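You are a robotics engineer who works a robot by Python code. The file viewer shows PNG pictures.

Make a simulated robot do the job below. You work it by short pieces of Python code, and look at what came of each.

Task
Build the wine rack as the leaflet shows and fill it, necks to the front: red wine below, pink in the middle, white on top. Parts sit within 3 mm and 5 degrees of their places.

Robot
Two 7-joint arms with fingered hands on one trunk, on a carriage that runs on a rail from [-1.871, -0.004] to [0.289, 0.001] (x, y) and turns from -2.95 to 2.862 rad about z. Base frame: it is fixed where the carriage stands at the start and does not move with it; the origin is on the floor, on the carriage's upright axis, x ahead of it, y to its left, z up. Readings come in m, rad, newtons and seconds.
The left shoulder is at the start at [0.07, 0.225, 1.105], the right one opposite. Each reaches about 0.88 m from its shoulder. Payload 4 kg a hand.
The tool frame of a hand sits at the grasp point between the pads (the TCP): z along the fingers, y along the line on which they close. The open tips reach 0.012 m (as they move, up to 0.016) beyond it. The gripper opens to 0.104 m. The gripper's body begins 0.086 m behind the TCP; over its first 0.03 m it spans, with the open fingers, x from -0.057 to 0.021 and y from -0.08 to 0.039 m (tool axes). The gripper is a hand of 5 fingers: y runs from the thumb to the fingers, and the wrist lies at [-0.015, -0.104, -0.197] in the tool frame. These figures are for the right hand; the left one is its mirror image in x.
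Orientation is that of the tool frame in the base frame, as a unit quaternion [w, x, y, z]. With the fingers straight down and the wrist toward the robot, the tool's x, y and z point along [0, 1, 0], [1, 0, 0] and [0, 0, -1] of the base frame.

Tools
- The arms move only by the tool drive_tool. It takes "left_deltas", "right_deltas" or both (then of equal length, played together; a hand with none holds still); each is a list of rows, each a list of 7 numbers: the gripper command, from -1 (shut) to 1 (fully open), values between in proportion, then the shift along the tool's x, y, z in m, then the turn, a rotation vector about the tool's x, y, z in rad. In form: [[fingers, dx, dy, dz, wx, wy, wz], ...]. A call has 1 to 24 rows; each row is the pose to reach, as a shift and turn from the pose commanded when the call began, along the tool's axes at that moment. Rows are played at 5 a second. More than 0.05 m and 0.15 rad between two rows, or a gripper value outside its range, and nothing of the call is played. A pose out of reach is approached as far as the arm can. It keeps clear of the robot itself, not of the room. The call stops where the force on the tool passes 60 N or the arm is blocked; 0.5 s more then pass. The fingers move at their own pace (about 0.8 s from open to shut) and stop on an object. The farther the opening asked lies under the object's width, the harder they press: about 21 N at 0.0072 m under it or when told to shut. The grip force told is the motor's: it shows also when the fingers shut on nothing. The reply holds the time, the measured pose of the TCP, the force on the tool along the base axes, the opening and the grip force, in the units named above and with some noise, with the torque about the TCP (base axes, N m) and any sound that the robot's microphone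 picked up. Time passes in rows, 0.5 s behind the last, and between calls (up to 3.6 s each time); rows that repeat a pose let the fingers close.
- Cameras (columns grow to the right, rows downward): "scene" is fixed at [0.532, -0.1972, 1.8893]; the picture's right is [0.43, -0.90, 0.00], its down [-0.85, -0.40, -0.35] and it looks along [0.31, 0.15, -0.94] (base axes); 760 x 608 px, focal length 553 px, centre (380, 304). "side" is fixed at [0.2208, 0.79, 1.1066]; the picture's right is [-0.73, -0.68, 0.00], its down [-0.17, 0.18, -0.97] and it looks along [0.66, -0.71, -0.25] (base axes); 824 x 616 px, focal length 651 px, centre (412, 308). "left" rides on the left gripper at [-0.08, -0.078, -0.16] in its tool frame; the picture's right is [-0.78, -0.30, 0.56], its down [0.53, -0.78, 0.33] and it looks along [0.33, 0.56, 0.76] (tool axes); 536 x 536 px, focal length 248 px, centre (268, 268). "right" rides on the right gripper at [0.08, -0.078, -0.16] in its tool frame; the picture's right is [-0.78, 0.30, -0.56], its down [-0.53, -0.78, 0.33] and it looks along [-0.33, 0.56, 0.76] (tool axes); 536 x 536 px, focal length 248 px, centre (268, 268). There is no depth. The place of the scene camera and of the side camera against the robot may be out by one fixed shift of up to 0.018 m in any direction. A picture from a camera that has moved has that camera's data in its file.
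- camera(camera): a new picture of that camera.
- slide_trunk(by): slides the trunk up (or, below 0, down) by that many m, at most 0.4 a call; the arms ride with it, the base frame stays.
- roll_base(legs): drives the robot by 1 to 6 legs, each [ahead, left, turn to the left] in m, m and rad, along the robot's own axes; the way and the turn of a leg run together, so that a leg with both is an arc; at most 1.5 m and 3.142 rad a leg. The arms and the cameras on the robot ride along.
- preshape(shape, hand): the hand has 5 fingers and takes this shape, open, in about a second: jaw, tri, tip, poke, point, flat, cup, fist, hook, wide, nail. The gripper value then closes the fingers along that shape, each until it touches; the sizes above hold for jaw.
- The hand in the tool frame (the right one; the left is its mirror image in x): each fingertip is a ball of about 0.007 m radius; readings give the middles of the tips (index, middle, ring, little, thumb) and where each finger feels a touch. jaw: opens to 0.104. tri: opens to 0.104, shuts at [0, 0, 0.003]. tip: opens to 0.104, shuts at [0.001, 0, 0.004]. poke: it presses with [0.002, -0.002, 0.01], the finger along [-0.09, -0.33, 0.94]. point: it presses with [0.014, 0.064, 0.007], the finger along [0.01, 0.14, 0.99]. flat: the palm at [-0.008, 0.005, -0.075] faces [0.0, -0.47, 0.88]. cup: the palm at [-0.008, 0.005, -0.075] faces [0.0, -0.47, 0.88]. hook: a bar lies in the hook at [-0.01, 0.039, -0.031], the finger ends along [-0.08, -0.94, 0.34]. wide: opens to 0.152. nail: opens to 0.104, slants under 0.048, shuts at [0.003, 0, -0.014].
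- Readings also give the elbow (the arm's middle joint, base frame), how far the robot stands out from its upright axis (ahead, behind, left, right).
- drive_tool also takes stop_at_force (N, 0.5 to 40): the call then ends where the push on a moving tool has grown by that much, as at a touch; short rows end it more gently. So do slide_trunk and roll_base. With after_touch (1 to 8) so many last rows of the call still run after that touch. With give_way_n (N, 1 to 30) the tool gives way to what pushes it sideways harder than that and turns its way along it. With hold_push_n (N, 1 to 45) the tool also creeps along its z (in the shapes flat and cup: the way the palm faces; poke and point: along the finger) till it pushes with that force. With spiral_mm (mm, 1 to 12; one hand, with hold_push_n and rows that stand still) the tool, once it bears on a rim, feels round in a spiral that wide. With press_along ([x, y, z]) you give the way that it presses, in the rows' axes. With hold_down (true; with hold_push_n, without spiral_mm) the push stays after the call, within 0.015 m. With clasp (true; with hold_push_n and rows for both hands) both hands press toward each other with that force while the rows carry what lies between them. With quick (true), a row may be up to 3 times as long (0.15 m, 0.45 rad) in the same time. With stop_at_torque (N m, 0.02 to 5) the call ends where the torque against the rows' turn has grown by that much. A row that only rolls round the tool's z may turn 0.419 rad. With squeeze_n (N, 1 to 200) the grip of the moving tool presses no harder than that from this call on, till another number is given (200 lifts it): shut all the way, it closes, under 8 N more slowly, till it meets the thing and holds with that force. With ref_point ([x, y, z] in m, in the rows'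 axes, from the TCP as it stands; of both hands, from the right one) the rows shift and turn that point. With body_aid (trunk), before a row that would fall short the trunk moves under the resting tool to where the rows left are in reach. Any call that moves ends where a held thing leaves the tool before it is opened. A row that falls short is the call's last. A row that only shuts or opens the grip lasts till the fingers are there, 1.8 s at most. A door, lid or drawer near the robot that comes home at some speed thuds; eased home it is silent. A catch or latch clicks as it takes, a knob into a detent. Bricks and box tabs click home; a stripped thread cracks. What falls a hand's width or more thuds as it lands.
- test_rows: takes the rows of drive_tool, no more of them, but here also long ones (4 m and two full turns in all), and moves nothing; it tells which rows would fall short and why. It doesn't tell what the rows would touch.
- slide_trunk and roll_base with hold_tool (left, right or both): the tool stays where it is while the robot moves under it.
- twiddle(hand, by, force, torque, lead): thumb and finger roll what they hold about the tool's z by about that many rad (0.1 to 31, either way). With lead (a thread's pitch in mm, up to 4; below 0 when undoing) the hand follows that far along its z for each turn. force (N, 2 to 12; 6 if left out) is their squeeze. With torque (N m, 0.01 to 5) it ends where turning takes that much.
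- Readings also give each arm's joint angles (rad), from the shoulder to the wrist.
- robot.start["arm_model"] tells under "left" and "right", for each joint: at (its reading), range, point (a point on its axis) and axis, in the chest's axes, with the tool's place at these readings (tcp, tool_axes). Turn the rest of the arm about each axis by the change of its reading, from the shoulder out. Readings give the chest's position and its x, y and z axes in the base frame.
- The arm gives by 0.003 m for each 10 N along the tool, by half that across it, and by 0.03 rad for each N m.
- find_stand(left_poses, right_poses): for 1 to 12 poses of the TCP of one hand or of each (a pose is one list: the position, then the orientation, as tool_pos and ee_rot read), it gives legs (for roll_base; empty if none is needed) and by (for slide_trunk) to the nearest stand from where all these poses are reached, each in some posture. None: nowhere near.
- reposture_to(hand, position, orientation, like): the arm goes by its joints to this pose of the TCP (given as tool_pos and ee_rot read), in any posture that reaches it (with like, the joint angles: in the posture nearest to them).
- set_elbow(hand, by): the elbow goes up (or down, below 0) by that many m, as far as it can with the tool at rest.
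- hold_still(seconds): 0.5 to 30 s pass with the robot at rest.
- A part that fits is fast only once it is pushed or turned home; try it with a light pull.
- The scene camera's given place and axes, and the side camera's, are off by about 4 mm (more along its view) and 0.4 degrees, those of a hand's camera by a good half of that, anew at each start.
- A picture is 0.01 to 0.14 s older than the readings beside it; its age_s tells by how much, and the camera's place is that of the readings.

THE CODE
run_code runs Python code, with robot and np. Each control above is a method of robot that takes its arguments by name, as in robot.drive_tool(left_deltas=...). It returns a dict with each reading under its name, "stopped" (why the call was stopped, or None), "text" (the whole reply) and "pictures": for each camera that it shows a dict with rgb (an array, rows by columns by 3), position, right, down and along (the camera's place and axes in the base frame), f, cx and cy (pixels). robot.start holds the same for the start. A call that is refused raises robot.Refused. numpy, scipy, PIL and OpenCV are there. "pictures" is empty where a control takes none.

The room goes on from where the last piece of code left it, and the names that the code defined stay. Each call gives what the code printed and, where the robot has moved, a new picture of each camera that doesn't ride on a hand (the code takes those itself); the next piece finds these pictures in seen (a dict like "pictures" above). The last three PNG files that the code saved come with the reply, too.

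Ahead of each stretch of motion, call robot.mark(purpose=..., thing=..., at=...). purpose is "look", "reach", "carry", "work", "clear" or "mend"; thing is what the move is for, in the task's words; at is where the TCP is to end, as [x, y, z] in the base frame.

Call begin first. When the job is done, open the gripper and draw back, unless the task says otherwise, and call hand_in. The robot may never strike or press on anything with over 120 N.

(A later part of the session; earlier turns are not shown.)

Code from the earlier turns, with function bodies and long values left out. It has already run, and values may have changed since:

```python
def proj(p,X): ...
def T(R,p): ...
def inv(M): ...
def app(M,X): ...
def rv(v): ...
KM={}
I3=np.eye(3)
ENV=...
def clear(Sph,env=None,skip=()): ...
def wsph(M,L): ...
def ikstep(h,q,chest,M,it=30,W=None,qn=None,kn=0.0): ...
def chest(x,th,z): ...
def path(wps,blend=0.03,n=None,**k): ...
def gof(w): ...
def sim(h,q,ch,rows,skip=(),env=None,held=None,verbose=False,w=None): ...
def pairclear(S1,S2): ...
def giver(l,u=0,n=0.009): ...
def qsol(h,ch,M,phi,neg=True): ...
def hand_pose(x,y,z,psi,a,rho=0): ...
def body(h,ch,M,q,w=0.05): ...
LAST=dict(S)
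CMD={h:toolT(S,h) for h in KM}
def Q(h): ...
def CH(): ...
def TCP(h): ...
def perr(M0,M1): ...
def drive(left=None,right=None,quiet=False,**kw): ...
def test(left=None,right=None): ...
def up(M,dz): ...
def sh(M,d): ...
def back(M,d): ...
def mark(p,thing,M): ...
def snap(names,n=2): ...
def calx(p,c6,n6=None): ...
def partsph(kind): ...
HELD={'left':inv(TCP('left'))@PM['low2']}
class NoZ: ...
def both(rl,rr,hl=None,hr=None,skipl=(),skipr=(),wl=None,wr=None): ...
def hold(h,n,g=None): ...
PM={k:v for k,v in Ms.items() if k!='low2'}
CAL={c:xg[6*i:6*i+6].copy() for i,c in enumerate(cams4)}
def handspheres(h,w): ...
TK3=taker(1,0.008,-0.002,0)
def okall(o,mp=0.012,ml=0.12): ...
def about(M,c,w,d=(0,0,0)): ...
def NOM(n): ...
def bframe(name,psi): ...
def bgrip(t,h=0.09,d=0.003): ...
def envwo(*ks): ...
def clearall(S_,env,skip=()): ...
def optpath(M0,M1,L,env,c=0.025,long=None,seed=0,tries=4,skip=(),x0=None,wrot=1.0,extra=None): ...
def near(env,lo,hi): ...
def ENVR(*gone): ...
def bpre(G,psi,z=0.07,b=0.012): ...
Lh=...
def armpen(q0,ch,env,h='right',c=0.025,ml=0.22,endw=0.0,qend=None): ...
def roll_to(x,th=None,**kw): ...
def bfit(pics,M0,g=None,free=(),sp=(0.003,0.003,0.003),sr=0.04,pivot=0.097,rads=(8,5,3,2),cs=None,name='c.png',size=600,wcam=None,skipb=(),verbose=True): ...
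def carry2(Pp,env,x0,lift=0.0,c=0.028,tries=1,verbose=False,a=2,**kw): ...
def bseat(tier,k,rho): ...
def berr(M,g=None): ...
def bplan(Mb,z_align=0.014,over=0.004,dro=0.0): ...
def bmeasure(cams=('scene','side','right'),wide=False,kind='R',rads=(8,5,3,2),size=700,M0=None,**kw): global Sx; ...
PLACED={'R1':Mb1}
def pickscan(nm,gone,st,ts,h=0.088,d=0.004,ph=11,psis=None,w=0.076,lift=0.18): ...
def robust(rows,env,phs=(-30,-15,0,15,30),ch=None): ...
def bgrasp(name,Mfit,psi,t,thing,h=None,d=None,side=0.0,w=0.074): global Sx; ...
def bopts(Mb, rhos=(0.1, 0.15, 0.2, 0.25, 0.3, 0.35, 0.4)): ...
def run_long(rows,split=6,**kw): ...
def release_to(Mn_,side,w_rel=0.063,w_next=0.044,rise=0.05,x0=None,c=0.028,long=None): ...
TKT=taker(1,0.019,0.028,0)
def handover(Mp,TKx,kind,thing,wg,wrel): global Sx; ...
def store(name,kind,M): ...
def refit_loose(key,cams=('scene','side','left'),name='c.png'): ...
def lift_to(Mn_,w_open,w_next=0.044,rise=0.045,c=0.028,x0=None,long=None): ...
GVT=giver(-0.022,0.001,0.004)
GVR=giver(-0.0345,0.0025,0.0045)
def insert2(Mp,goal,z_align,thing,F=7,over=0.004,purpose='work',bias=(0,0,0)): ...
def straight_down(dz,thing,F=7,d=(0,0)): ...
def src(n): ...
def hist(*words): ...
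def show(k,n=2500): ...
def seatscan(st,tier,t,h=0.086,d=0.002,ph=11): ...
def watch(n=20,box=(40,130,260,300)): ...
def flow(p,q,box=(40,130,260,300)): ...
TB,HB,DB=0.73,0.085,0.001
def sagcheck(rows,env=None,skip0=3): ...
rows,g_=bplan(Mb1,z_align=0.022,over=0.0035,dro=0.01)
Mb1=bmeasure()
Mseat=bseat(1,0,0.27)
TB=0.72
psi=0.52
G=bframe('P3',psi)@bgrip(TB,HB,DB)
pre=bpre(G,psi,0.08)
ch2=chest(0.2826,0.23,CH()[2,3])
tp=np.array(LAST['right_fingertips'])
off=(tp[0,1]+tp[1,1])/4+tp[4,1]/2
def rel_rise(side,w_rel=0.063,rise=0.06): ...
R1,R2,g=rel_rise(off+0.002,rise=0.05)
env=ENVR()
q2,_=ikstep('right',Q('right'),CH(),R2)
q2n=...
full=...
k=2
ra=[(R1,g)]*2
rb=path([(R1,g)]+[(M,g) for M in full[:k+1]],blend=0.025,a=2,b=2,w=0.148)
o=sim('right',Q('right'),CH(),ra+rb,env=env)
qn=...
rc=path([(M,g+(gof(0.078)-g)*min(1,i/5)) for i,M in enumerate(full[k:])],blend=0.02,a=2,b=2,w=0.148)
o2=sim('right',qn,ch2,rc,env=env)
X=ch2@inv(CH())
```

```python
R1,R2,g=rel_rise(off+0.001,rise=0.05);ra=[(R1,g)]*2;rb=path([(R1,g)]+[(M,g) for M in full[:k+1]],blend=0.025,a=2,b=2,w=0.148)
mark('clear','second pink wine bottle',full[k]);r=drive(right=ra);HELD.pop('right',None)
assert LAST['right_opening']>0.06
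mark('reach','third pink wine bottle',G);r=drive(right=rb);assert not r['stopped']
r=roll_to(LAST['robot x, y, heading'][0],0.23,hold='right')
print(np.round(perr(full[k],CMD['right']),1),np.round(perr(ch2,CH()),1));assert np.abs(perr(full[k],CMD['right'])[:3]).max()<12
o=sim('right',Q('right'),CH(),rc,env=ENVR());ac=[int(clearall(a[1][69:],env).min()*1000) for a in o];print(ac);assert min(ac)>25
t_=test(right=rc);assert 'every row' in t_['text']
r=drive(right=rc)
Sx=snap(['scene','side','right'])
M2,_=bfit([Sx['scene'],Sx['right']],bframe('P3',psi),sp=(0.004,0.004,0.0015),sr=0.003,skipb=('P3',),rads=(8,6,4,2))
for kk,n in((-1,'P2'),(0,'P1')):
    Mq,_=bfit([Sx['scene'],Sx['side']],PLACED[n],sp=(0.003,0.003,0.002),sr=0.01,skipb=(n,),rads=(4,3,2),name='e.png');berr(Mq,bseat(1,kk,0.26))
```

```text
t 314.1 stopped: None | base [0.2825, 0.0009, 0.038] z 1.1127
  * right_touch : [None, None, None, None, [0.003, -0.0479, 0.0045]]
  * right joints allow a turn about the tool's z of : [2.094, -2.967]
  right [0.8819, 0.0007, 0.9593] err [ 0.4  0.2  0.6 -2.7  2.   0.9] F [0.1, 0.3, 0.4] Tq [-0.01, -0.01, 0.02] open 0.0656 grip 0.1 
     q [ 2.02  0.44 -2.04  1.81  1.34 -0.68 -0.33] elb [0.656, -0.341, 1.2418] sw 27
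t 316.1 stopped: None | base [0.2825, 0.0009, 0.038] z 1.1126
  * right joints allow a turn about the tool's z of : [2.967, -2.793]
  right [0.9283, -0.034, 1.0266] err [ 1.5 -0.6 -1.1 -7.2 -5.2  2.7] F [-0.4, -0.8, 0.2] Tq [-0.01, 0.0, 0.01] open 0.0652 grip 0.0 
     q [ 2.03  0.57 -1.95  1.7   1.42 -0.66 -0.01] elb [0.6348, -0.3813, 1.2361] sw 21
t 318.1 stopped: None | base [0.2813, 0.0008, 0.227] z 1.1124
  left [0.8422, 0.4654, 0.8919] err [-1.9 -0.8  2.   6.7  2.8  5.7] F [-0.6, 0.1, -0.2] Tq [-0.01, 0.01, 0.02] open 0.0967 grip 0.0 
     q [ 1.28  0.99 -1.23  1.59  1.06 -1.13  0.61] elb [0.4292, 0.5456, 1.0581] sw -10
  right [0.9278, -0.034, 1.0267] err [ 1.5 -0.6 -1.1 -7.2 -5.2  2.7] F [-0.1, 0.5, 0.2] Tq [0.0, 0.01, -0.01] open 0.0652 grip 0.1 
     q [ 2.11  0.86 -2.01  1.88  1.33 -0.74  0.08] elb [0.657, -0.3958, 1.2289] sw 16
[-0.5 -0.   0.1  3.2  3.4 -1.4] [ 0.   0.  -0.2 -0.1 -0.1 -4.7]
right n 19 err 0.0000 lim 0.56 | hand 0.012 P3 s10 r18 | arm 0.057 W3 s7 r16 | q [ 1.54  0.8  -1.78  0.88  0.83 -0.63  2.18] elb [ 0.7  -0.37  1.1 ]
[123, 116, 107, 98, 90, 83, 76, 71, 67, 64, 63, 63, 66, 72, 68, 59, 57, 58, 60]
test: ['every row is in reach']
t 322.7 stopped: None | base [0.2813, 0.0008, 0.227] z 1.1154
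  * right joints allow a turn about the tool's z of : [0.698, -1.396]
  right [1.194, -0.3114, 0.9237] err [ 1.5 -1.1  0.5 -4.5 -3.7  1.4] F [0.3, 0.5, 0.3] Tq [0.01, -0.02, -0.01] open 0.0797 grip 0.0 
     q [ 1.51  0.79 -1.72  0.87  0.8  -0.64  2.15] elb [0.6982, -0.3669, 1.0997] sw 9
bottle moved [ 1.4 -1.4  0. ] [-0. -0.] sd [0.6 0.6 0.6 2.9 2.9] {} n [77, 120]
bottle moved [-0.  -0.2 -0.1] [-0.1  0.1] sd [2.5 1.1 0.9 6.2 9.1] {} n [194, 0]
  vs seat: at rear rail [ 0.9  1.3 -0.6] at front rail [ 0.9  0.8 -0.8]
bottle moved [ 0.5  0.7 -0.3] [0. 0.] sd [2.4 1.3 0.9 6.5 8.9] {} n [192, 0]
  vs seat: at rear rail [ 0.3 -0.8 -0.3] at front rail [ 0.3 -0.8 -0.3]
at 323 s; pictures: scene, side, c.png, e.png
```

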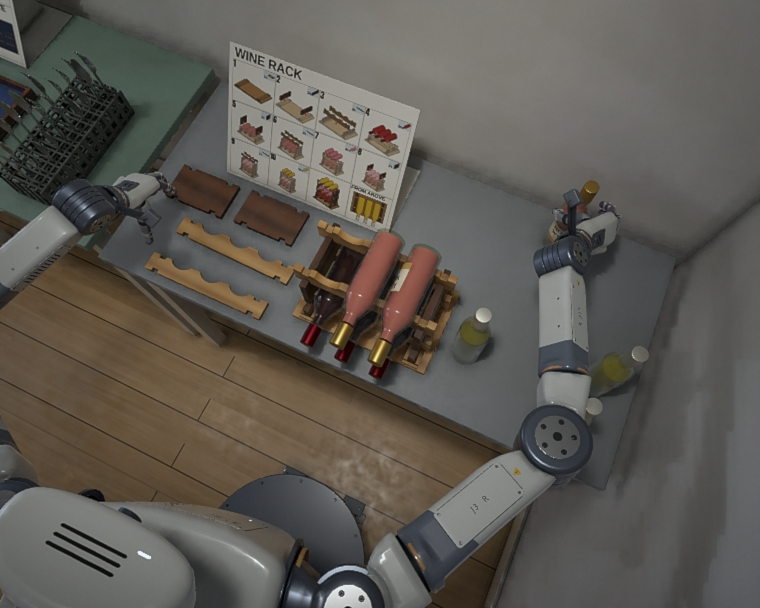

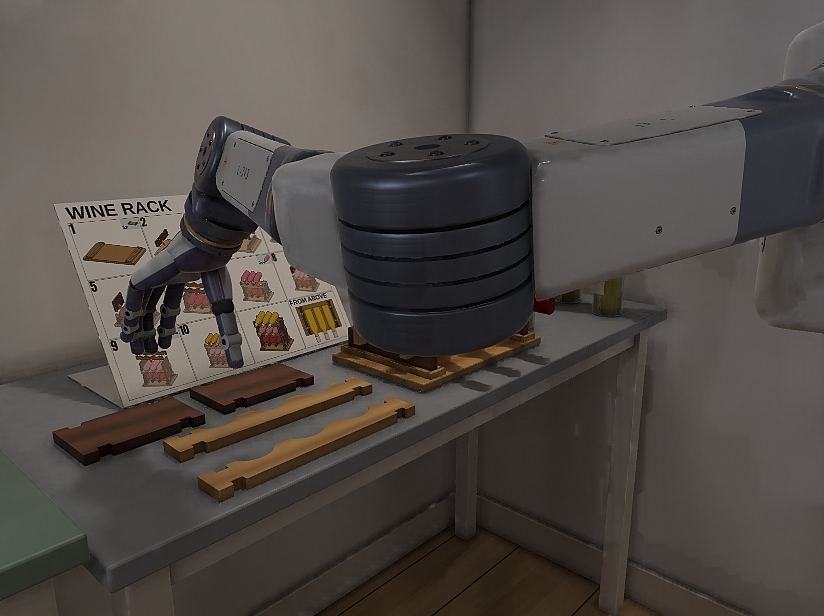

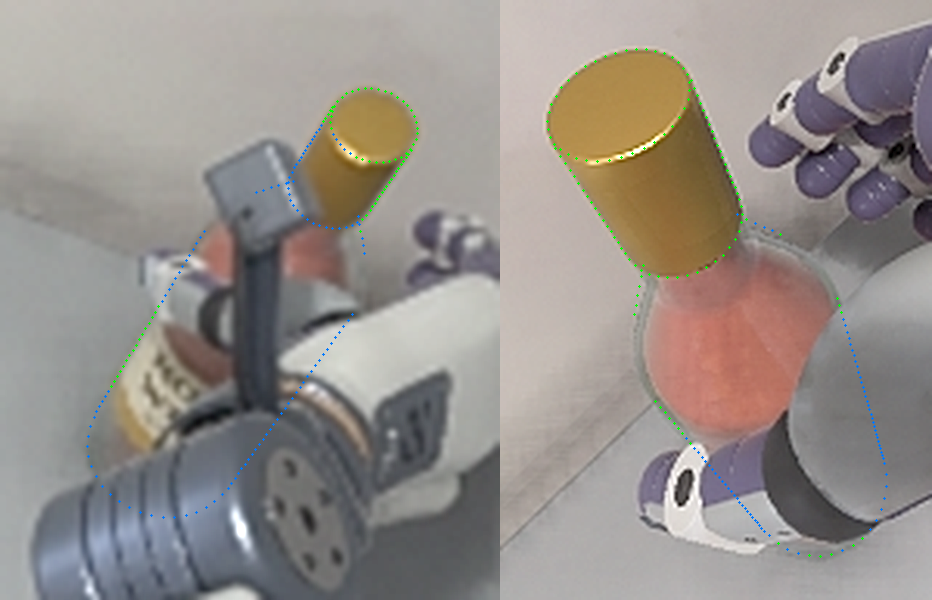

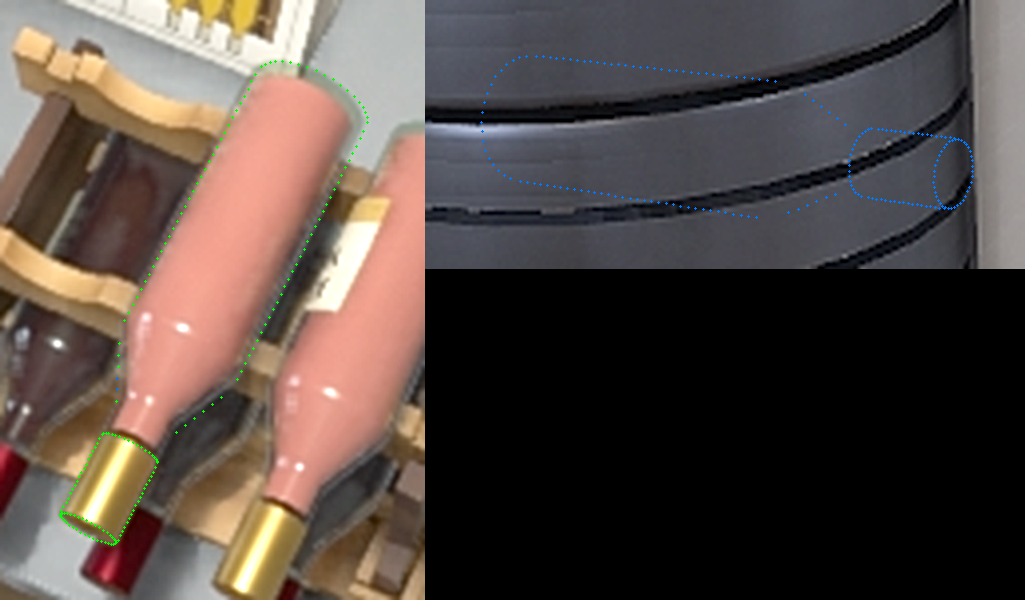

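```python
PLACED['P1']=Mq;ENV['P1']=('bottle',Mq,None)
r=bgrasp('P3',M2,psi,TB,'third pink wine bottle',h=HB,d=DB,side=-0.0005)
goal=bseat(1,1,0.28);Pp=up(goal,0.04)@inv(HELD['right'])
rc,oc=carry2(Pp,ENVR(),[-0.02,0.0,0.13,0.08,-0.03,0.12,0.0,0,0,0.03,-0.02],lift=0.04,c=0.035,tries=2);print(len(rc));robust(rc,ENVR())
print([(int(clear(a[1],ENVR(),('table',))[0]*1000),)+clear(a[1],ENVR(),('table',))[1:] for a in oc]);sagcheck(rc)
print('pair',min(pairclear(a[1],body('left',CH(),TCP('left'),Q('left'),0.104)) for a in oc))
```

```text
right n 5 err 0.0000 lim 0.62 | hand 0.053 table s30 r4 | arm 0.033 W1 s8 r4 | q [ 1.36  0.67 -1.72  0.66  0.76 -0.5   2.23] elb [ 0.71 -0.33  1.05]
t 326.7 stopped: None | base [0.2814, 0.0008, 0.227] z 1.1147
  * left_mean force : [0.01, 0.17, -0.06]
  * right_mean force : [0.96, -0.21, 0.03]
  * right_touch : [[0.005, 0.0286, 0.003], [-0.0106, 0.0296, 0.0042], [-0.0258, 0.0279, 0.0021], None, [-0.0005, -0.0296, 0.0017]]
  * right joints allow a turn about the tool's z of : [0.349, -0.524]
  right [1.2077, -0.3041, 0.8448] err [  4.1  -0.5   1.9 -12.5  -5.6   2.8] F [0.4, -0.1, 0.1] Tq [-0.07, -0.05, -0.03] open 0.049 grip 21.3 
     q [ 1.37  0.66 -1.74  0.63  0.77 -0.48  2.22] elb [0.7114, -0.3299, 1.0549] sw 13
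off [ 3.1  0.3  1.6 -9.3 -3.1  1.8] grip ok True
bottle moved [-0.7 -0.6 -0.2] [-0.5  0.4] sd [0.7 1.  0.2 8.3 6.1] {} n [122, 130]
opt cost 1.463 minclear 0.023 [ 0.092 -0.029  0.005  0.033  0.146  0.165 -0.02   0.015 -0.001  0.043  0.004]
right n 24 err 0.0000 lim 0.44 | hand 0.023 P1 s40 r23 | arm 0.035 W1 s8 r0 | q [ 2.16  0.47 -2.12  1.87  1.32 -0.75 -0.09] elb [ 0.69 -0.28  1.28]
24
robust ['-30: 0.017 W1 r5', '-15: 0.028 W1 r4', '0: 0.035 W1 r0', '15: 0.035 W1 r0', '30: 0.035 W1 r0']
[(35, 'W1', 96), (42, 'W1', 96), (41, 'W1', 96), (42, 'W1', 96), (44, 'W1', 97), (46, 'W1', 97), (51, 'W1', 97), (59, 'W1', 97), (70, 'W1', 97), (83, 'W1', 97), (85, 'P2', 45), (74, 'P2', 44), (63, 'P2', 42), (55, 'P2', 42), (48, 'P1', 74), (41, 'P1', 40), (35, 'P1', 40), (35, 'P1', 40), (34, 'P1', 71), (33, 'P1', 70), (31, 'P1', 69), (30, 'P1', 81), (26, 'P1', 40), (23, 'P1', 40)]
['[0, 0, 0] 0.027 r1B r23', '[0, -8, 0] 0.017 r1B r23', '[0, 6, 0] 0.024 r1F r23', '[5, 0, 0] 0.023 P1 r23', '[-5, 0, 0] 0.025 P1 r23']
pair 0.21756056813488842
at 327 s; pictures: scene, side, c.png
```

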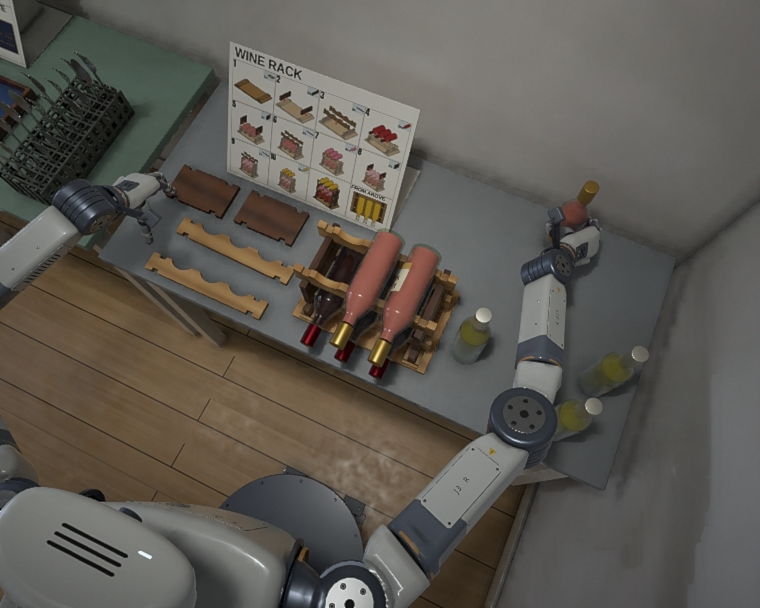

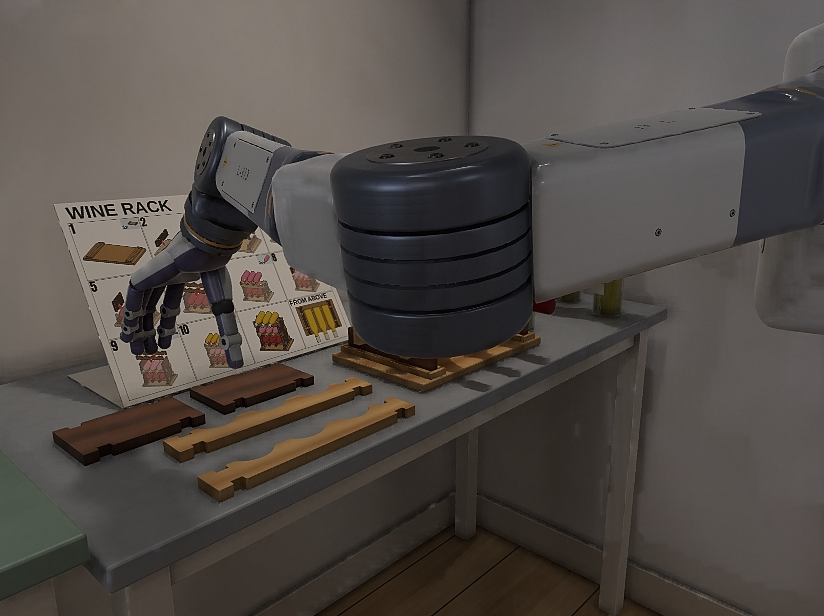

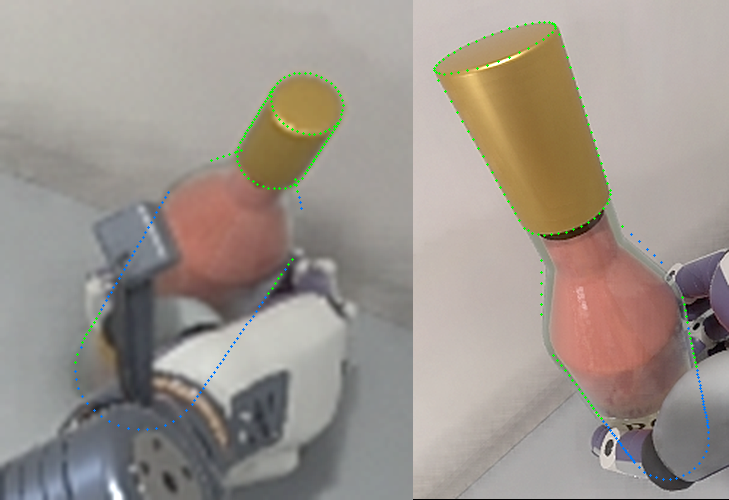

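```python
print(list(ENVR()))
assert 'leaflet' in ENVR() and 'wallB' in ENVR()
mark('carry','third pink wine bottle',goal@inv(HELD['right']))
r=run_long(rc)
Mb1=bmeasure(wide=True,kind='P',cams=('scene','right'));off=bopts(Mb1);print(off,np.round(LAST['right_fingertips'],4).tolist())
```

```text
['table', 'wallR', 'wallB', 'W1', 'W2', 'W3', 'lowR', 'lowL', 'r0B', 'r0F', 'R1', 'R2', 'R3', 't0R', 't0L', 'r1B', 'r1F', 'P2', 'P1']
Traceback (most recent call last):
  File "code209", line 3, in <module>
    assert 'leaflet' in ENVR() and 'wallB' in ENVR()
           ^^^^^^^^^^^^^^^^^^^^^^^^^^^^^^^^^^^^^^^^^
AssertionError
at 327 s; pictures: none, as the robot has not moved
```

```python
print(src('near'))
def ENVR(*gone):
    e=near(envwo('rimL','rimR','base',*gone),(0.7,-0.7),(1.3,0.2));e['leaflet']=ENV['leaflet'];return e
lf={'leaflet':ENV['leaflet']};print(np.round(ENV['leaflet'][1],3))
print([int(clear(a[1],lf)[0]*1000) for a in oc]);sagcheck(rc)
Ml,hs=ENV['leaflet'][1:];cn=np.array([app(Ml,[sx*hs[0],sy*hs[1],0]) for sx in(-1,1) for sy in(-1,1)]);print(np.round(cn,3));print(np.round(proj(calx(Sx['scene'],CAL['scene']),cn)))
```

```text
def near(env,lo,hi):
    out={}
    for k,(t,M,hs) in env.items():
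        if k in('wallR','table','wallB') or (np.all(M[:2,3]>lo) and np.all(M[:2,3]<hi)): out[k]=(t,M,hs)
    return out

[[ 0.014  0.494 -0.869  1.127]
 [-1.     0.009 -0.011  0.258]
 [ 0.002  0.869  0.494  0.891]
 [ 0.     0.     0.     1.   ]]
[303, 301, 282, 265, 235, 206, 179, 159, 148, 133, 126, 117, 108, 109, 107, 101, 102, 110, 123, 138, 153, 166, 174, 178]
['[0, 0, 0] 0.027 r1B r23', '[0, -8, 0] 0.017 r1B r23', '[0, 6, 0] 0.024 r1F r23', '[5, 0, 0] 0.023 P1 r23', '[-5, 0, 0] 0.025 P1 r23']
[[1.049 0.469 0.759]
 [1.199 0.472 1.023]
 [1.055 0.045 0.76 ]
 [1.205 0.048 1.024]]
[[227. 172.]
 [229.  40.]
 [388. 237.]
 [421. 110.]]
at 327 s; pictures: none, as the robot has not moved
```

```python
mark('carry','third pink wine bottle',goal@inv(HELD['right']))
r=run_long(rc)
Mb1=bmeasure(wide=True,kind='P',cams=('scene','right'));off=bopts(Mb1);print(off,np.round(LAST['right_fingertips'],4).tolist())
```

```text
t 332.3 stopped: None | base [0.2814, 0.0008, 0.227] z 1.111
  * right_touch : [[0.0065, 0.0288, 0.0032], [-0.0113, 0.0293, 0.0038], [-0.0261, 0.0255, 0.002], None, [-0.0003, -0.0296, 0.0015]]
  * right joints allow a turn about the tool's z of : [2.793, -2.967]
  right [0.8799, 0.0701, 0.9884] err [ 1.2 -0.7 -2.8 -6.1 -3.6  4.1] F [-0.2, 0.1, -6.4] Tq [-0.01, -0.03, 0.0] open 0.0473 grip 20.9 
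     q [ 2.18  0.47 -2.14  1.87  1.33 -0.74 -0.1 ] elb [0.6882, -0.2777, 1.2803] sw 33
pic shifts [[-0.3, -0.3, 0.4], [-1.4, 1.1, -0.1]]
coarse 1.91 [ 0.9 -1.6] [2.9 0.8 0.3]
bottle moved [0.2 1.5 0.5] [ 0.2 -0.5] sd [0.8 0.8 0.2 6.9 7.3] {} n [102, 137]
  change [ 0.8  1.8  3.3  1.2 -2.1 -0. ]
  vs seat: at rear rail [-2.2 -4.4 35. ] at front rail [-2.1 -1.9 37.6]
dro -0.25 rho 0.04 | shut f 15.3 th 1.8 rest 36.1 | open f 15.1 th 0.0
dro -0.20 rho 0.09 | shut f 13.9 th 2.7 rest 39.6 | open f 13.6 th 1.0
dro -0.15 rho 0.14 | shut f 12.3 th 3.8 rest 43.0 | open f 11.8 th 2.1
dro -0.10 rho 0.19 | shut f 10.6 th 4.9 rest 46.6 | open f 10.0 th 3.1
dro -0.05 rho 0.24 | shut f 9.0 th 6.2 rest 49.1 | open f 8.2 th 3.9
dro -0.00 rho 0.29 | shut f 7.4 th 7.4 rest 47.5 | open f 6.6 th 4.5
dro 0.05 rho 0.34 | shut f 5.9 th 8.4 rest 45.9 | open f 4.9 th 5.1
dro 0.10 rho 0.39 | shut f 4.0 th 9.1 rest 44.1 | open f 2.9 th 5.8
dro 0.15 rho 0.44 | shut f 2.1 th 9.8 rest 42.3 | open f 1.0 th 6.6
dro 0.20 rho 0.49 | shut f 0.4 th 10.5 rest 40.3 | open f -0.7 th 7.5
dro 0.25 rho 0.54 | shut f -1.1 th 11.4 rest 38.3 | open f -2.1 th 8.6
-0.0005000000000000004 [[0.0076, 0.0315, 0.0039], [-0.0114, 0.0341, 0.0055], [-0.0272, 0.0295, -0.0005], [-0.0429, 0.0319, -0.0124], [0.001, -0.0338, 0.002]]
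at 332 s; pictures: scene, side, c.png
```

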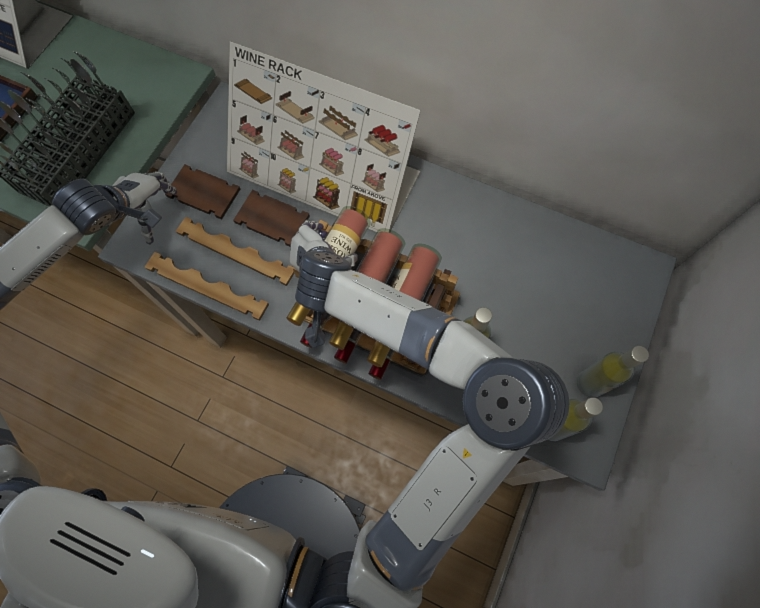

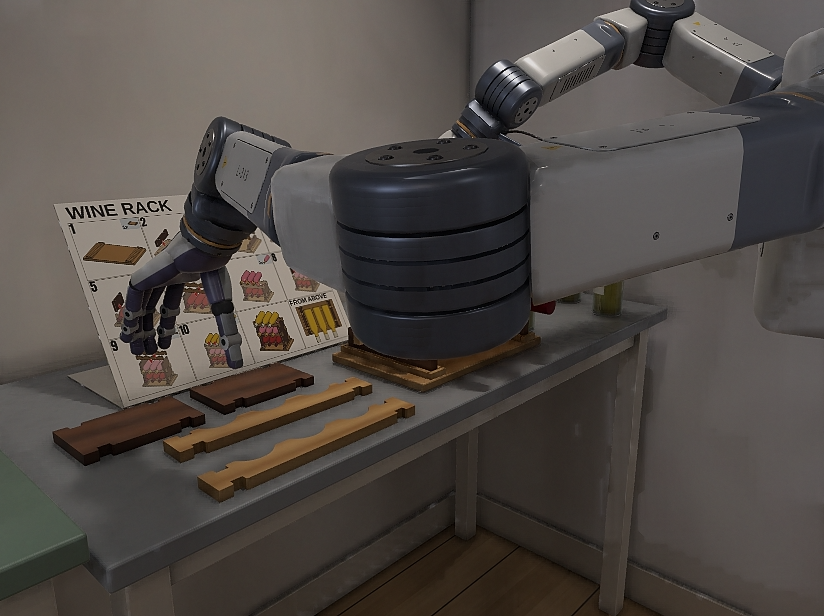

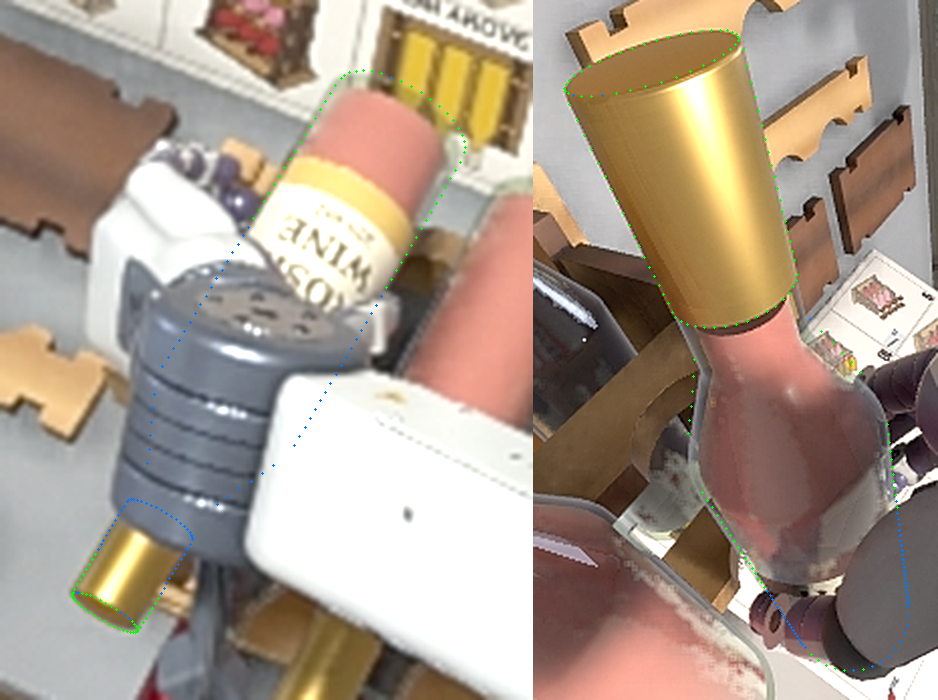

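```python
rows,g_=bplan(Mb1,z_align=0.022,over=0.003,dro=0.0)
o=sim('right',Q('right'),CH(),rows,w=0.052)
mark('carry','third pink wine bottle',g_@inv(HELD['right']))
r=drive(right=rows,stop_at_force=9)
Mb1=bmeasure(cams=('scene','right'));print(np.round(LAST['right_fingertips'],4).tolist())
```

```text
hand at seat (0.004179271718424835, 'P1', 40) rows 8
right n 8 err 0.0000 lim 0.40 | hand 0.007 r1F s4 r7 | arm 0.142 P2 s9 r7 | q [ 2.1   0.45 -2.17  1.89  1.15 -0.71  0.01] elb [ 0.7  -0.27  1.26]
t 334.6 stopped: None | base [0.2813, 0.0008, 0.227] z 1.1131
  * right_touch : [[0.0045, 0.0271, 0.003], [-0.0106, 0.0298, 0.0039], [-0.0255, 0.0258, 0.0022], None, [-0.0013, -0.0305, 0.0022]]
  * right joints allow a turn about the tool's z of : [2.793, -3.142]
  right [0.8826, 0.0713, 0.9523] err [  1.8  -2.3   0.7  -0.2 -10.8   2.3] F [0.2, -3.0, 0.3] Tq [0.14, -0.11, 0.01] open 0.0473 grip 20.9 
     q [ 2.1   0.46 -2.17  1.9   1.13 -0.71  0.02] elb [0.6995, -0.2741, 1.261] sw 33
pic shifts [[-0.4, -0.5, 0.6], [-1.1, 0.9, -0.9]]
bottle moved [-1.2  1.1  1.1] [0.4 0.5] sd [1.  0.8 0.2 6.6 8.2] {} n [102, 129]
  change [-1.3  1.2  1.1  0.4  0.5 -0. ]
  vs seat: at rear rail [-0.7 -2.9  3.1] at front rail [-0.7 -2.2  1.4]
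[[0.0063, 0.0302, 0.0044], [-0.0111, 0.033, 0.0034], [-0.0276, 0.0304, 0.0006], [-0.0429, 0.0319, -0.0124], [0.0003, -0.0341, 0.0029]]
at 335 s; pictures: scene, side, c.png
```

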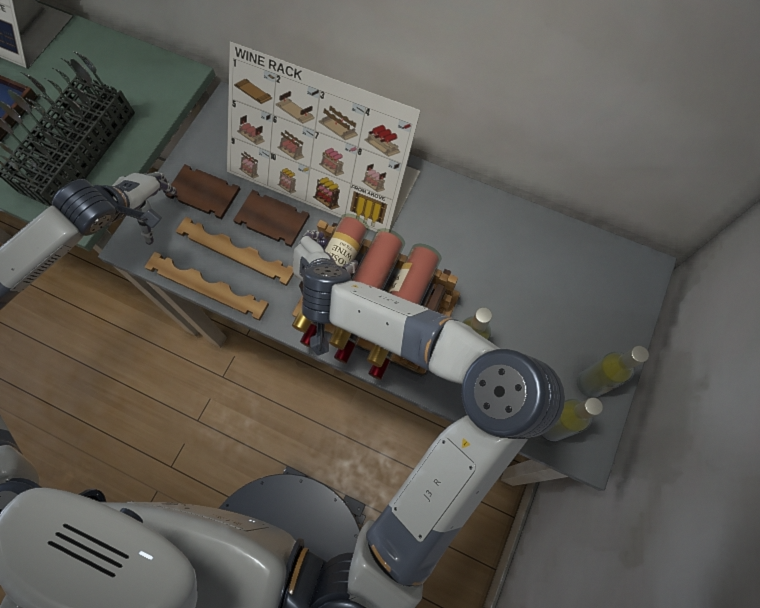

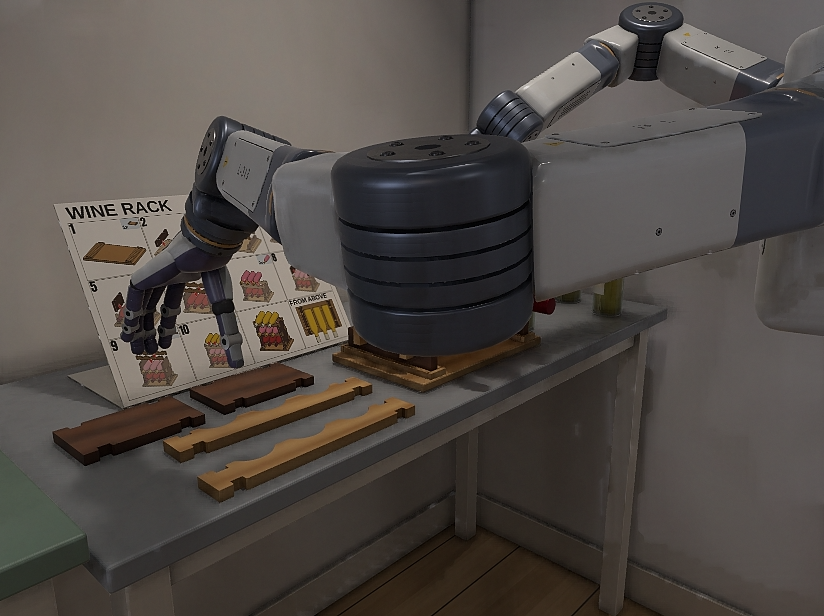

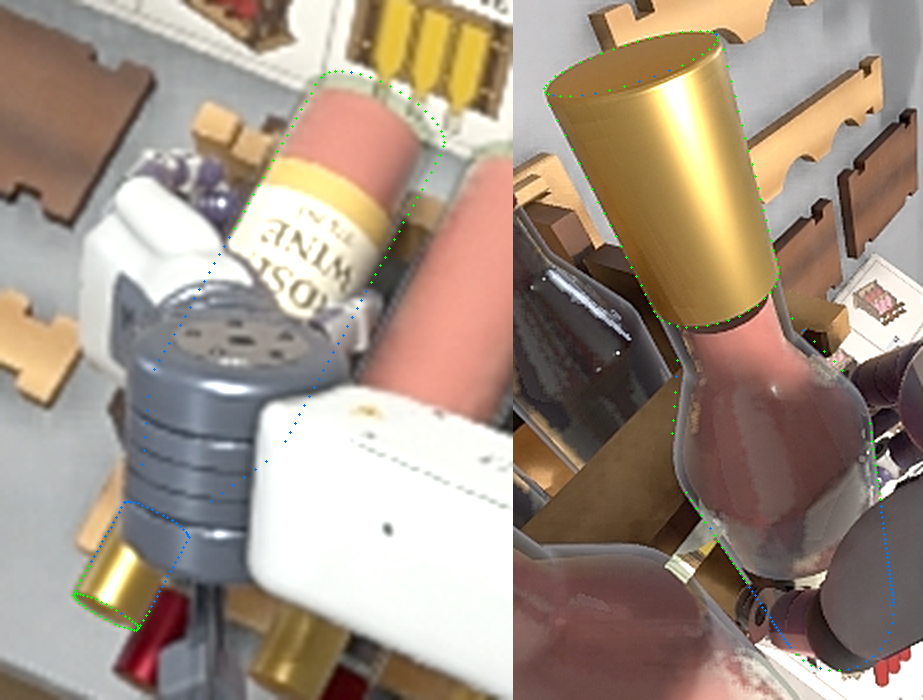

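```python
Mseat=bseat(1,1,0.28);PLACED['P3']=Mseat;ENV['P3']=('bottle',Mseat,None)
print(np.round(KM['right']['rng'],2).tolist(),np.round(KM['left']['rng'],2).tolist())
YAW=T(rv(np.radians([0,0,8.])),[0,0,0])
def ev(h,ch,M,phs):
    out=[]
    for ph in phs:
        q=qsol(h,ch,M,ph)
        if q is None: out.append('  -- ');continue
        l=np.minimum(q-KM[h]['rng'][:,0],KM[h]['rng'][:,1]-q);l[3]=min(l[3],q[3]-0.3);out.append('%.2f/%d'%(l.min(),l.argmin()+1))
    return ' '.join(out)
for st in [(0.283,0.04,1.11),(0.283,0.04,1.15),(0.283,0.0,1.18),(0.283,0.12,1.11)]:
    ch=chest(*st);print('stand',st)
    for k_,Gv in(('tB_1',GVT),('tA_1',GVT),('r2_1',GVR),('r1_1',GVR)): print('  pick',k_,ev('left',ch,PM[k_]@Gv,(-15,0,15)))
    for (x,y,z) in((0.84,0.20,1.03),(0.86,0.20,1.05),(0.86,0.20,1.075)):
        Hh=hand_pose(x,y,z,0,1.5,0)
        print('  H',(x,y,z),'L',ev('left',ch,Hh@GVT,(-25,-13,0)),'| R tall',ev('right',ch,Hh@TKT,(5,15,25)),'wait',ev('right',ch,back(Hh@TKT,0.05),(5,15,25)),'| R rail',ev('right',ch,Hh@TK3@YAW,(5,15,25)),'wait',ev('right',ch,back(Hh@TK3,0.062),(5,15,25)))
    for n,TKx in(('t1R',TKT),('t1L',TKT),('r2B',TK3),('r2F',TK3)):
        print('  place',n,ev('right',ch,NOM(n)@TKx@YAW,(5,15,25)),'above',ev('right',ch,up(NOM(n),0.08)@TKx@YAW,(5,15,25)))
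```

```text
[[-1.15, 2.97], [-0.4, 2.57], [-2.57, 2.57], [0.03, 2.51], [-2.86, 2.86], [-2.01, 2.01], [-3.0, 3.0]] [[-1.15, 2.97], [-0.4, 2.57], [-2.57, 2.57], [0.03, 2.51], [-2.86, 2.86], [-2.01, 2.01], [-3.0, 3.0]]
stand (0.283, 0.04, 1.11)
  pick tB_1 0.91/4 0.91/4 0.70/3
  pick tA_1 0.52/4 0.52/4 0.52/4
  pick r2_1 0.88/4 0.88/4 0.67/3
  pick r1_1 0.54/4 0.54/4 0.54/4
  H (0.84, 0.2, 1.03) L 0.31/4 0.31/4 0.31/4 | R tall 0.26/2 0.27/2 0.26/2 wait 0.23/2 0.24/2 0.23/2 | R rail 0.19/2 0.19/2 0.18/2 wait 0.20/2 0.21/2 0.21/2
  H (0.86, 0.2, 1.05) L 0.34/4 0.34/4 0.34/4 | R tall 0.23/2 0.24/2 0.23/2 wait 0.19/2 0.20/2 0.19/2 | R rail 0.16/2 0.17/2 0.16/2 wait 0.17/2 0.17/2 0.17/2
  H (0.86, 0.2, 1.075) L 0.30/4 0.30/4 0.30/4 | R tall 0.21/2 0.22/2 0.22/2 wait 0.16/2 0.17/2 0.17/2 | R rail 0.15/2 0.15/2 0.15/2 wait 0.14/2 0.15/2 0.15/2
  place t1R 0.65/5 0.48/5 0.30/5 above 0.58/5 0.41/5 0.24/5
  place t1L 0.51/2 0.50/2 0.43/5 above 0.46/2 0.45/2 0.38/5
  place r2B 0.54/6 0.65/6 0.65/3 above 0.46/6 0.57/6 0.65/2
  place r2F 0.38/6 0.51/6 0.65/6 above 0.31/6 0.44/6 0.57/6
stand (0.283, 0.04, 1.15)
  pick tB_1 0.84/4 0.84/4 0.73/3
  pick tA_1 0.42/4 0.42/4 0.42/4
  pick r2_1 0.94/4 0.94/4 0.73/3
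  pick r1_1 0.61/4 0.61/4 0.61/4
  H (0.84, 0.2, 1.03) L 0.39/4 0.39/4 0.39/4 | R tall 0.28/2 0.28/2 0.26/2 wait 0.25/2 0.26/2 0.25/2 | R rail 0.20/2 0.20/2 0.19/2 wait 0.23/2 0.23/2 0.22/2
  H (0.86, 0.2, 1.05) L 0.41/4 0.41/4 0.41/4 | R tall 0.25/2 0.25/2 0.24/2 wait 0.22/2 0.23/2 0.22/2 | R rail 0.18/2 0.18/2 0.17/2 wait 0.20/2 0.20/2 0.19/2
  H (0.86, 0.2, 1.075) L 0.36/4 0.36/4 0.36/4 | R tall 0.24/2 0.24/2 0.24/2 wait 0.20/2 0.21/2 0.20/2 | R rail 0.17/2 0.17/2 0.16/2 wait 0.18/2 0.18/2 0.18/2
  place t1R 0.69/5 0.51/5 0.32/5 above 0.61/5 0.45/5 0.27/5
  place t1L 0.52/2 0.51/2 0.45/5 above 0.49/2 0.48/2 0.40/5
  place r2B 0.58/6 0.69/6 0.62/3 above 0.50/6 0.61/6 0.66/2
  place r2F 0.42/6 0.54/6 0.65/3 above 0.34/6 0.47/6 0.61/6
stand (0.283, 0.0, 1.18)
  pick tB_1 0.83/4 0.83/4 0.76/3
  pick tA_1 0.39/4 0.39/4 0.39/4
  pick r2_1 0.97/4 0.97/4 0.81/3
  pick r1_1 0.64/4 0.64/4 0.64/4
  H (0.84, 0.2, 1.03) L 0.43/4 0.43/4 0.43/4 | R tall 0.23/2 0.22/2 0.21/2 wait 0.21/2 0.21/2 0.20/2 | R rail 0.15/2 0.15/2 0.13/2 wait 0.18/2 0.18/2 0.17/2
  H (0.86, 0.2, 1.05) L 0.44/4 0.44/4 0.44/4 | R tall 0.20/2 0.20/2 0.19/2 wait 0.18/2 0.18/2 0.18/2 | R rail 0.13/2 0.12/2 0.11/2 wait 0.15/2 0.15/2 0.15/2
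  H (0.86, 0.2, 1.075) L 0.39/4 0.39/4 0.39/4 | R tall 0.20/2 0.20/2 0.19/2 wait 0.16/2 0.17/2 0.16/2 | R rail 0.12/2 0.12/2 0.11/2 wait 0.14/2 0.14/2 0.14/2
  place t1R 0.70/5 0.53/5 0.34/5 above 0.64/5 0.47/5 0.28/5
  place t1L 0.45/2 0.44/2 0.42/2 above 0.43/2 0.43/2 0.41/5
  place r2B 0.63/6 0.65/2 0.61/3 above 0.54/6 0.64/2 0.61/2
  place r2F 0.46/6 0.58/6 0.63/3 above 0.38/6 0.51/6 0.65/6
stand (0.283, 0.12, 1.11)
  pick tB_1 0.81/4 0.81/4 0.70/3
  pick tA_1 0.39/4 0.39/4 0.39/4
  pick r2_1 0.95/4 0.95/4 0.66/3
  pick r1_1 0.60/4 0.60/4 0.60/4
  H (0.84, 0.2, 1.03) L 0.36/4 0.36/4 0.36/4 | R tall 0.35/6 0.37/2 0.36/2 wait 0.31/6 0.35/2 0.34/2 | R rail 0.30/6 0.30/2 0.29/2 wait 0.32/2 0.32/2 0.32/2
  H (0.86, 0.2, 1.05) L 0.40/4 0.40/4 0.40/4 | R tall 0.35/2 0.35/2 0.34/2 wait 0.31/2 0.32/2 0.31/2 | R rail 0.28/2 0.28/2 0.27/2 wait 0.29/2 0.29/2 0.29/2
  H (0.86, 0.2, 1.075) L 0.36/4 0.36/4 0.36/4 | R tall 0.33/2 0.34/2 0.33/2 wait 0.29/2 0.29/2 0.29/2 | R rail 0.27/2 0.27/2 0.26/2 wait 0.27/2 0.27/2 0.27/2
  place t1R 0.66/5 0.49/5 0.31/5 above 0.58/5 0.41/5 0.24/5
  place t1L 0.65/2 0.64/2 0.46/5 above 0.61/2 0.58/5 0.40/5
  place r2B 0.52/6 0.63/6 0.61/3 above 0.44/6 0.55/6 0.65/3
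  place r2F 0.35/6 0.49/6 0.63/6 above 0.28/6 0.42/6 0.56/6
at 335 s; pictures: none, as the robot has not moved
```

```python
for st in [(0.2813,0.227,1.112),(0.287,0.17,1.112)]:
    ch=chest(*st);print('stand',st)
    for k_,Gv in(('tB_1',GVT),('tA_1',GVT),('r2_1',GVR),('r1_1',GVR)): print('  pick',k_,ev('left',ch,PM[k_]@Gv,(-15,0,15)),np.round(qsol('left',ch,PM[k_]@Gv,0),2) if qsol('left',ch,PM[k_]@Gv,0) is not None else None)
    for (x,y,z) in((0.84,0.20,1.03),(0.84,0.21,1.075)):
        Hh=hand_pose(x,y,z,0,1.5,0)
        print('  H',(x,y,z),'L',ev('left',ch,Hh@GVT,(-25,-13,0)),'| R tall',ev('right',ch,Hh@TKT,(5,15,25)),'wait',ev('right',ch,back(Hh@TKT,0.05),(5,15,25)),'| R rail',ev('right',ch,Hh@TK3@YAW,(5,15,25)),'wait',ev('right',ch,back(Hh@TK3,0.062),(5,15,25)))
    for n,TKx in(('t1R',TKT),('t1L',TKT),('r2B',TK3),('r2F',TK3)):
        print('  place',n,ev('right',ch,NOM(n)@TKx@YAW,(5,15,25)),'above',ev('right',ch,up(NOM(n),0.08)@TKx@YAW,(5,15,25)),np.round(qsol('right',ch,NOM(n)@TKx@YAW,np.float64(10)),2))
for k_ in('tB_1','tA_1'):
    for u in(0.001,-0.002,-0.004):
        Gt=PM[k_]@giver(-0.022,u,0.0068);Hs=wsph(Gt,handspheres('left',0.104));print(k_,u,np.round(Gt[:3,3],4),clear(Hs,None,(k_,'table')),clear(Hs,{'t':ENV['table']}))
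print(np.round(PM['tA_1'],3),np.round(PM['tB_1'],3))
```

```text
stand (0.2813, 0.227, 1.112)
  pick tB_1 0.63/4 0.63/4 0.63/4 [ 1.33  0.41 -1.58  0.93  1.18 -0.75  0.46]
  pick tA_1 0.05/4 0.05/4 0.05/4 [ 1.33  0.4  -1.51  0.35  1.76 -0.74 -0.39]
  pick r2_1 1.06/6 1.03/3 0.67/3 [ 1.26  0.79 -1.53  1.45  1.02 -0.8   0.6 ]
  pick r1_1 0.68/4 0.68/4 0.61/3 [ 1.12  1.06 -1.44  1.83  0.85 -0.86  0.76]
  H (0.84, 0.2, 1.03) L 0.45/4 0.45/4 0.45/4 | R tall 0.32/6 0.43/6 0.50/2 wait 0.28/6 0.39/6 0.49/2 | R rail 0.27/6 0.37/6 0.43/2 wait 0.30/6 0.40/6 0.46/2
  H (0.84, 0.21, 1.075) L 0.39/4 0.39/4 0.39/4 | R tall 0.28/6 0.38/6 0.46/2 wait 0.24/6 0.34/6 0.43/2 | R rail 0.23/6 0.33/6 0.39/2 wait 0.26/6 0.35/6 0.41/2
  place t1R 0.67/5 0.49/3 0.25/3 above 0.57/5 0.41/5 0.23/3 [ 1.97  0.95 -1.94  1.45  2.28 -1.11 -0.86]
  place t1L 0.83/2 0.69/5 0.49/5 above 0.78/5 0.61/5 0.42/5 [ 1.81  0.42 -1.73  1.24  2.09 -1.   -0.5 ]
  place r2B 0.49/6 0.61/6 0.54/3 above 0.42/6 0.54/6 0.58/3 [ 1.9   0.58 -1.73  1.6   1.21 -1.46  1.39]
  place r2F 0.33/6 0.47/6 0.55/4 above 0.26/6 0.40/6 0.54/6 [ 1.94  0.66 -1.69  1.96  1.23 -1.61  1.64]
stand (0.287, 0.17, 1.112)
  pick tB_1 0.76/4 0.76/4 0.70/3 [ 1.32  0.53 -1.56  1.06  1.12 -0.77  0.54]
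  pick tA_1 0.32/4 0.32/4 0.32/4 [ 1.3   0.6  -1.49  0.62  1.62 -0.72 -0.2 ]
  pick r2_1 0.98/4 0.98/4 0.66/3 [ 1.22  0.89 -1.5   1.53  0.98 -0.81  0.64]
  pick r1_1 0.62/4 0.62/4 0.61/3 [ 1.01  1.16 -1.33  1.89  0.83 -0.86  0.78]
  H (0.84, 0.2, 1.03) L 0.39/4 0.39/4 0.39/4 | R tall 0.33/6 0.44/6 0.43/2 wait 0.29/6 0.39/6 0.41/2 | R rail 0.28/6 0.37/2 0.36/2 wait 0.31/6 0.40/2 0.39/2
  H (0.84, 0.21, 1.075) L 0.32/4 0.32/4 0.32/4 | R tall 0.29/6 0.39/6 0.39/2 wait 0.25/6 0.34/6 0.36/2 | R rail 0.24/6 0.33/2 0.32/2 wait 0.27/6 0.34/2 0.33/2
  place t1R 0.67/5 0.50/5 0.31/3 above 0.58/5 0.42/5 0.24/5 [ 1.93  0.87 -1.89  1.42  2.28 -1.11 -0.86]
  place t1L 0.75/2 0.68/5 0.49/5 above 0.70/2 0.60/5 0.42/5 [ 1.8   0.34 -1.72  1.19  2.1  -1.01 -0.52]
  place r2B 0.50/6 0.62/6 0.58/3 above 0.42/6 0.54/6 0.62/3 [ 1.88  0.51 -1.71  1.57  1.2  -1.45  1.38]
  place r2F 0.34/6 0.47/6 0.58/4 above 0.26/6 0.40/6 0.54/6 [ 1.92  0.58 -1.67  1.93  1.23 -1.6   1.63]
tB_1 0.001 [0.9833 0.3293 0.7719] (0.0021312547967456946, 'leaflet', 10) (0.0021343471410386547, 't', 0)
tB_1 -0.002 [0.9803 0.3293 0.7719] (0.004739061836772999, 'leaflet', 10) (0.0021343471410386547, 't', 0)
tB_1 -0.004 [0.9783 0.3293 0.7719] (0.006477599863458012, 'leaflet', 10) (0.0021343471410386547, 't', 0)
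tA_1 0.001 [0.9762 0.5102 0.7719] (0.02232891279972039, 'r2_1', 40) (0.0021343471410386547, 't', 0)
tA_1 -0.002 [0.9732 0.5101 0.7719] (0.020541327714791526, 'r2_1', 40) (0.0021343471410386547, 't', 0)
tA_1 -0.004 [0.9712 0.5101 0.7719] (0.019469440869343397, 'r2_1', 40) (0.0021343471410386547, 't', 0)
[[ 0.02   1.     0.     0.976]
 [-1.     0.02   0.     0.488]
 [ 0.     0.     1.     0.765]
 [ 0.     0.     0.     1.   ]] [[ 0.006  1.     0.     0.982]
 [-1.     0.006  0.     0.307]
 [ 0.     0.     1.     0.765]
 [ 0.     0.     0.     1.   ]]
at 335 s; pictures: none, as the robot has not moved
```

```python
HT2=hand_pose(0.845,0.205,1.03,0,1.5,0);Tw=back(HT2@TKT,0.05);GVT0=giver(-0.022,0.001,0.0065)
print('left at handover',clear(wsph(HT2@GVT0,handspheres('left',0.104))),'board',clear(wsph(HT2,partsph('tall'))),'right',clear(wsph(HT2@TKT,handspheres('right',0.044))))
tp=np.array(LAST['right_fingertips']);off=(tp[0,1]+tp[1,1])/4+tp[4,1]/2;print(off)
ra,rb=release_to(Tw,off+0.002,w_rel=0.063)
Gt=PM['tA_1']@GVT0;Ln=up(Gt,0.04)
rl=path([(CMD['left'],1.0),(up(Ln,0.03),1.0),(Ln,1.0)],blend=0.04,a=2,b=3)
o=both(hold('left',2)+rl,ra+rb);print(okall(o),[int(clear(a[1])[0]*1000) for a in o[1]],[int(clear(a[1])[0]*1000) for a in o[0]],len(rb),len(rl))
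t_=test(left=rl+path([(Ln,1.0),(Gt,1.0)],n=4))
print(np.round([m[:3,3] for m,g in rb],3))
```

```text
left at handover (0.06428539201799688, 'P3', 68) board (0.03738827304894423, 'P3', 18) right (0.09609419262521862, 'P3', 20)
-0.0012499999999999976
opt cost 0.773 minclear 0.016 [-0. -0. -0. -0. -0. -0. -0. -0. -0. -0.  0.]
left n 18 err 0.0000 lim 0.49 | hand 0.031 tA_1 s0 r8 | arm 0.143 green s9 r8 | q [ 1.31  0.48 -1.18  0.52  1.38 -0.86 -0.25] elb [0.56 0.44 1.04]
right n 18 err 0.0000 lim 0.40 | hand 0.001 P3 s0 r2 | arm 0.141 P2 s9 r0 | q [ 2.23  0.03 -1.92  1.27  1.72 -1.39  1.39] elb [ 0.67 -0.14  1.32]
pair [0.225, 0.225, 0.223, 0.218, 0.216, 0.222, 0.229, 0.233, 0.236, 0.229, 0.221, 0.218, 0.22, 0.226, 0.231, 0.23, 0.229, 0.229]
test: ['every row is in reach']
True [1, 1, 1, 8, 25, 30, 35, 41, 50, 60, 71, 83, 96, 110, 122, 129, 134, 137] [106, 106, 103, 94, 81, 69, 54, 39, 31, 31, 31, 31, 31, 31, 31, 31, 31, 31] 16 7
test: ['every row is in reach']
[[0.878 0.073 0.966]
 [0.868 0.077 0.992]
 [0.864 0.085 1.008]
 [0.863 0.094 1.016]
 [0.862 0.102 1.024]
 [0.861 0.111 1.033]
 [0.86  0.119 1.041]
 [0.859 0.127 1.049]
 [0.857 0.136 1.058]
 [0.856 0.144 1.066]
 [0.855 0.152 1.074]
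 [0.854 0.161 1.083]
 [0.853 0.169 1.091]
 [0.852 0.178 1.099]
 [0.851 0.183 1.105]
 [0.851 0.186 1.108]]
at 339 s; pictures: scene, side
```

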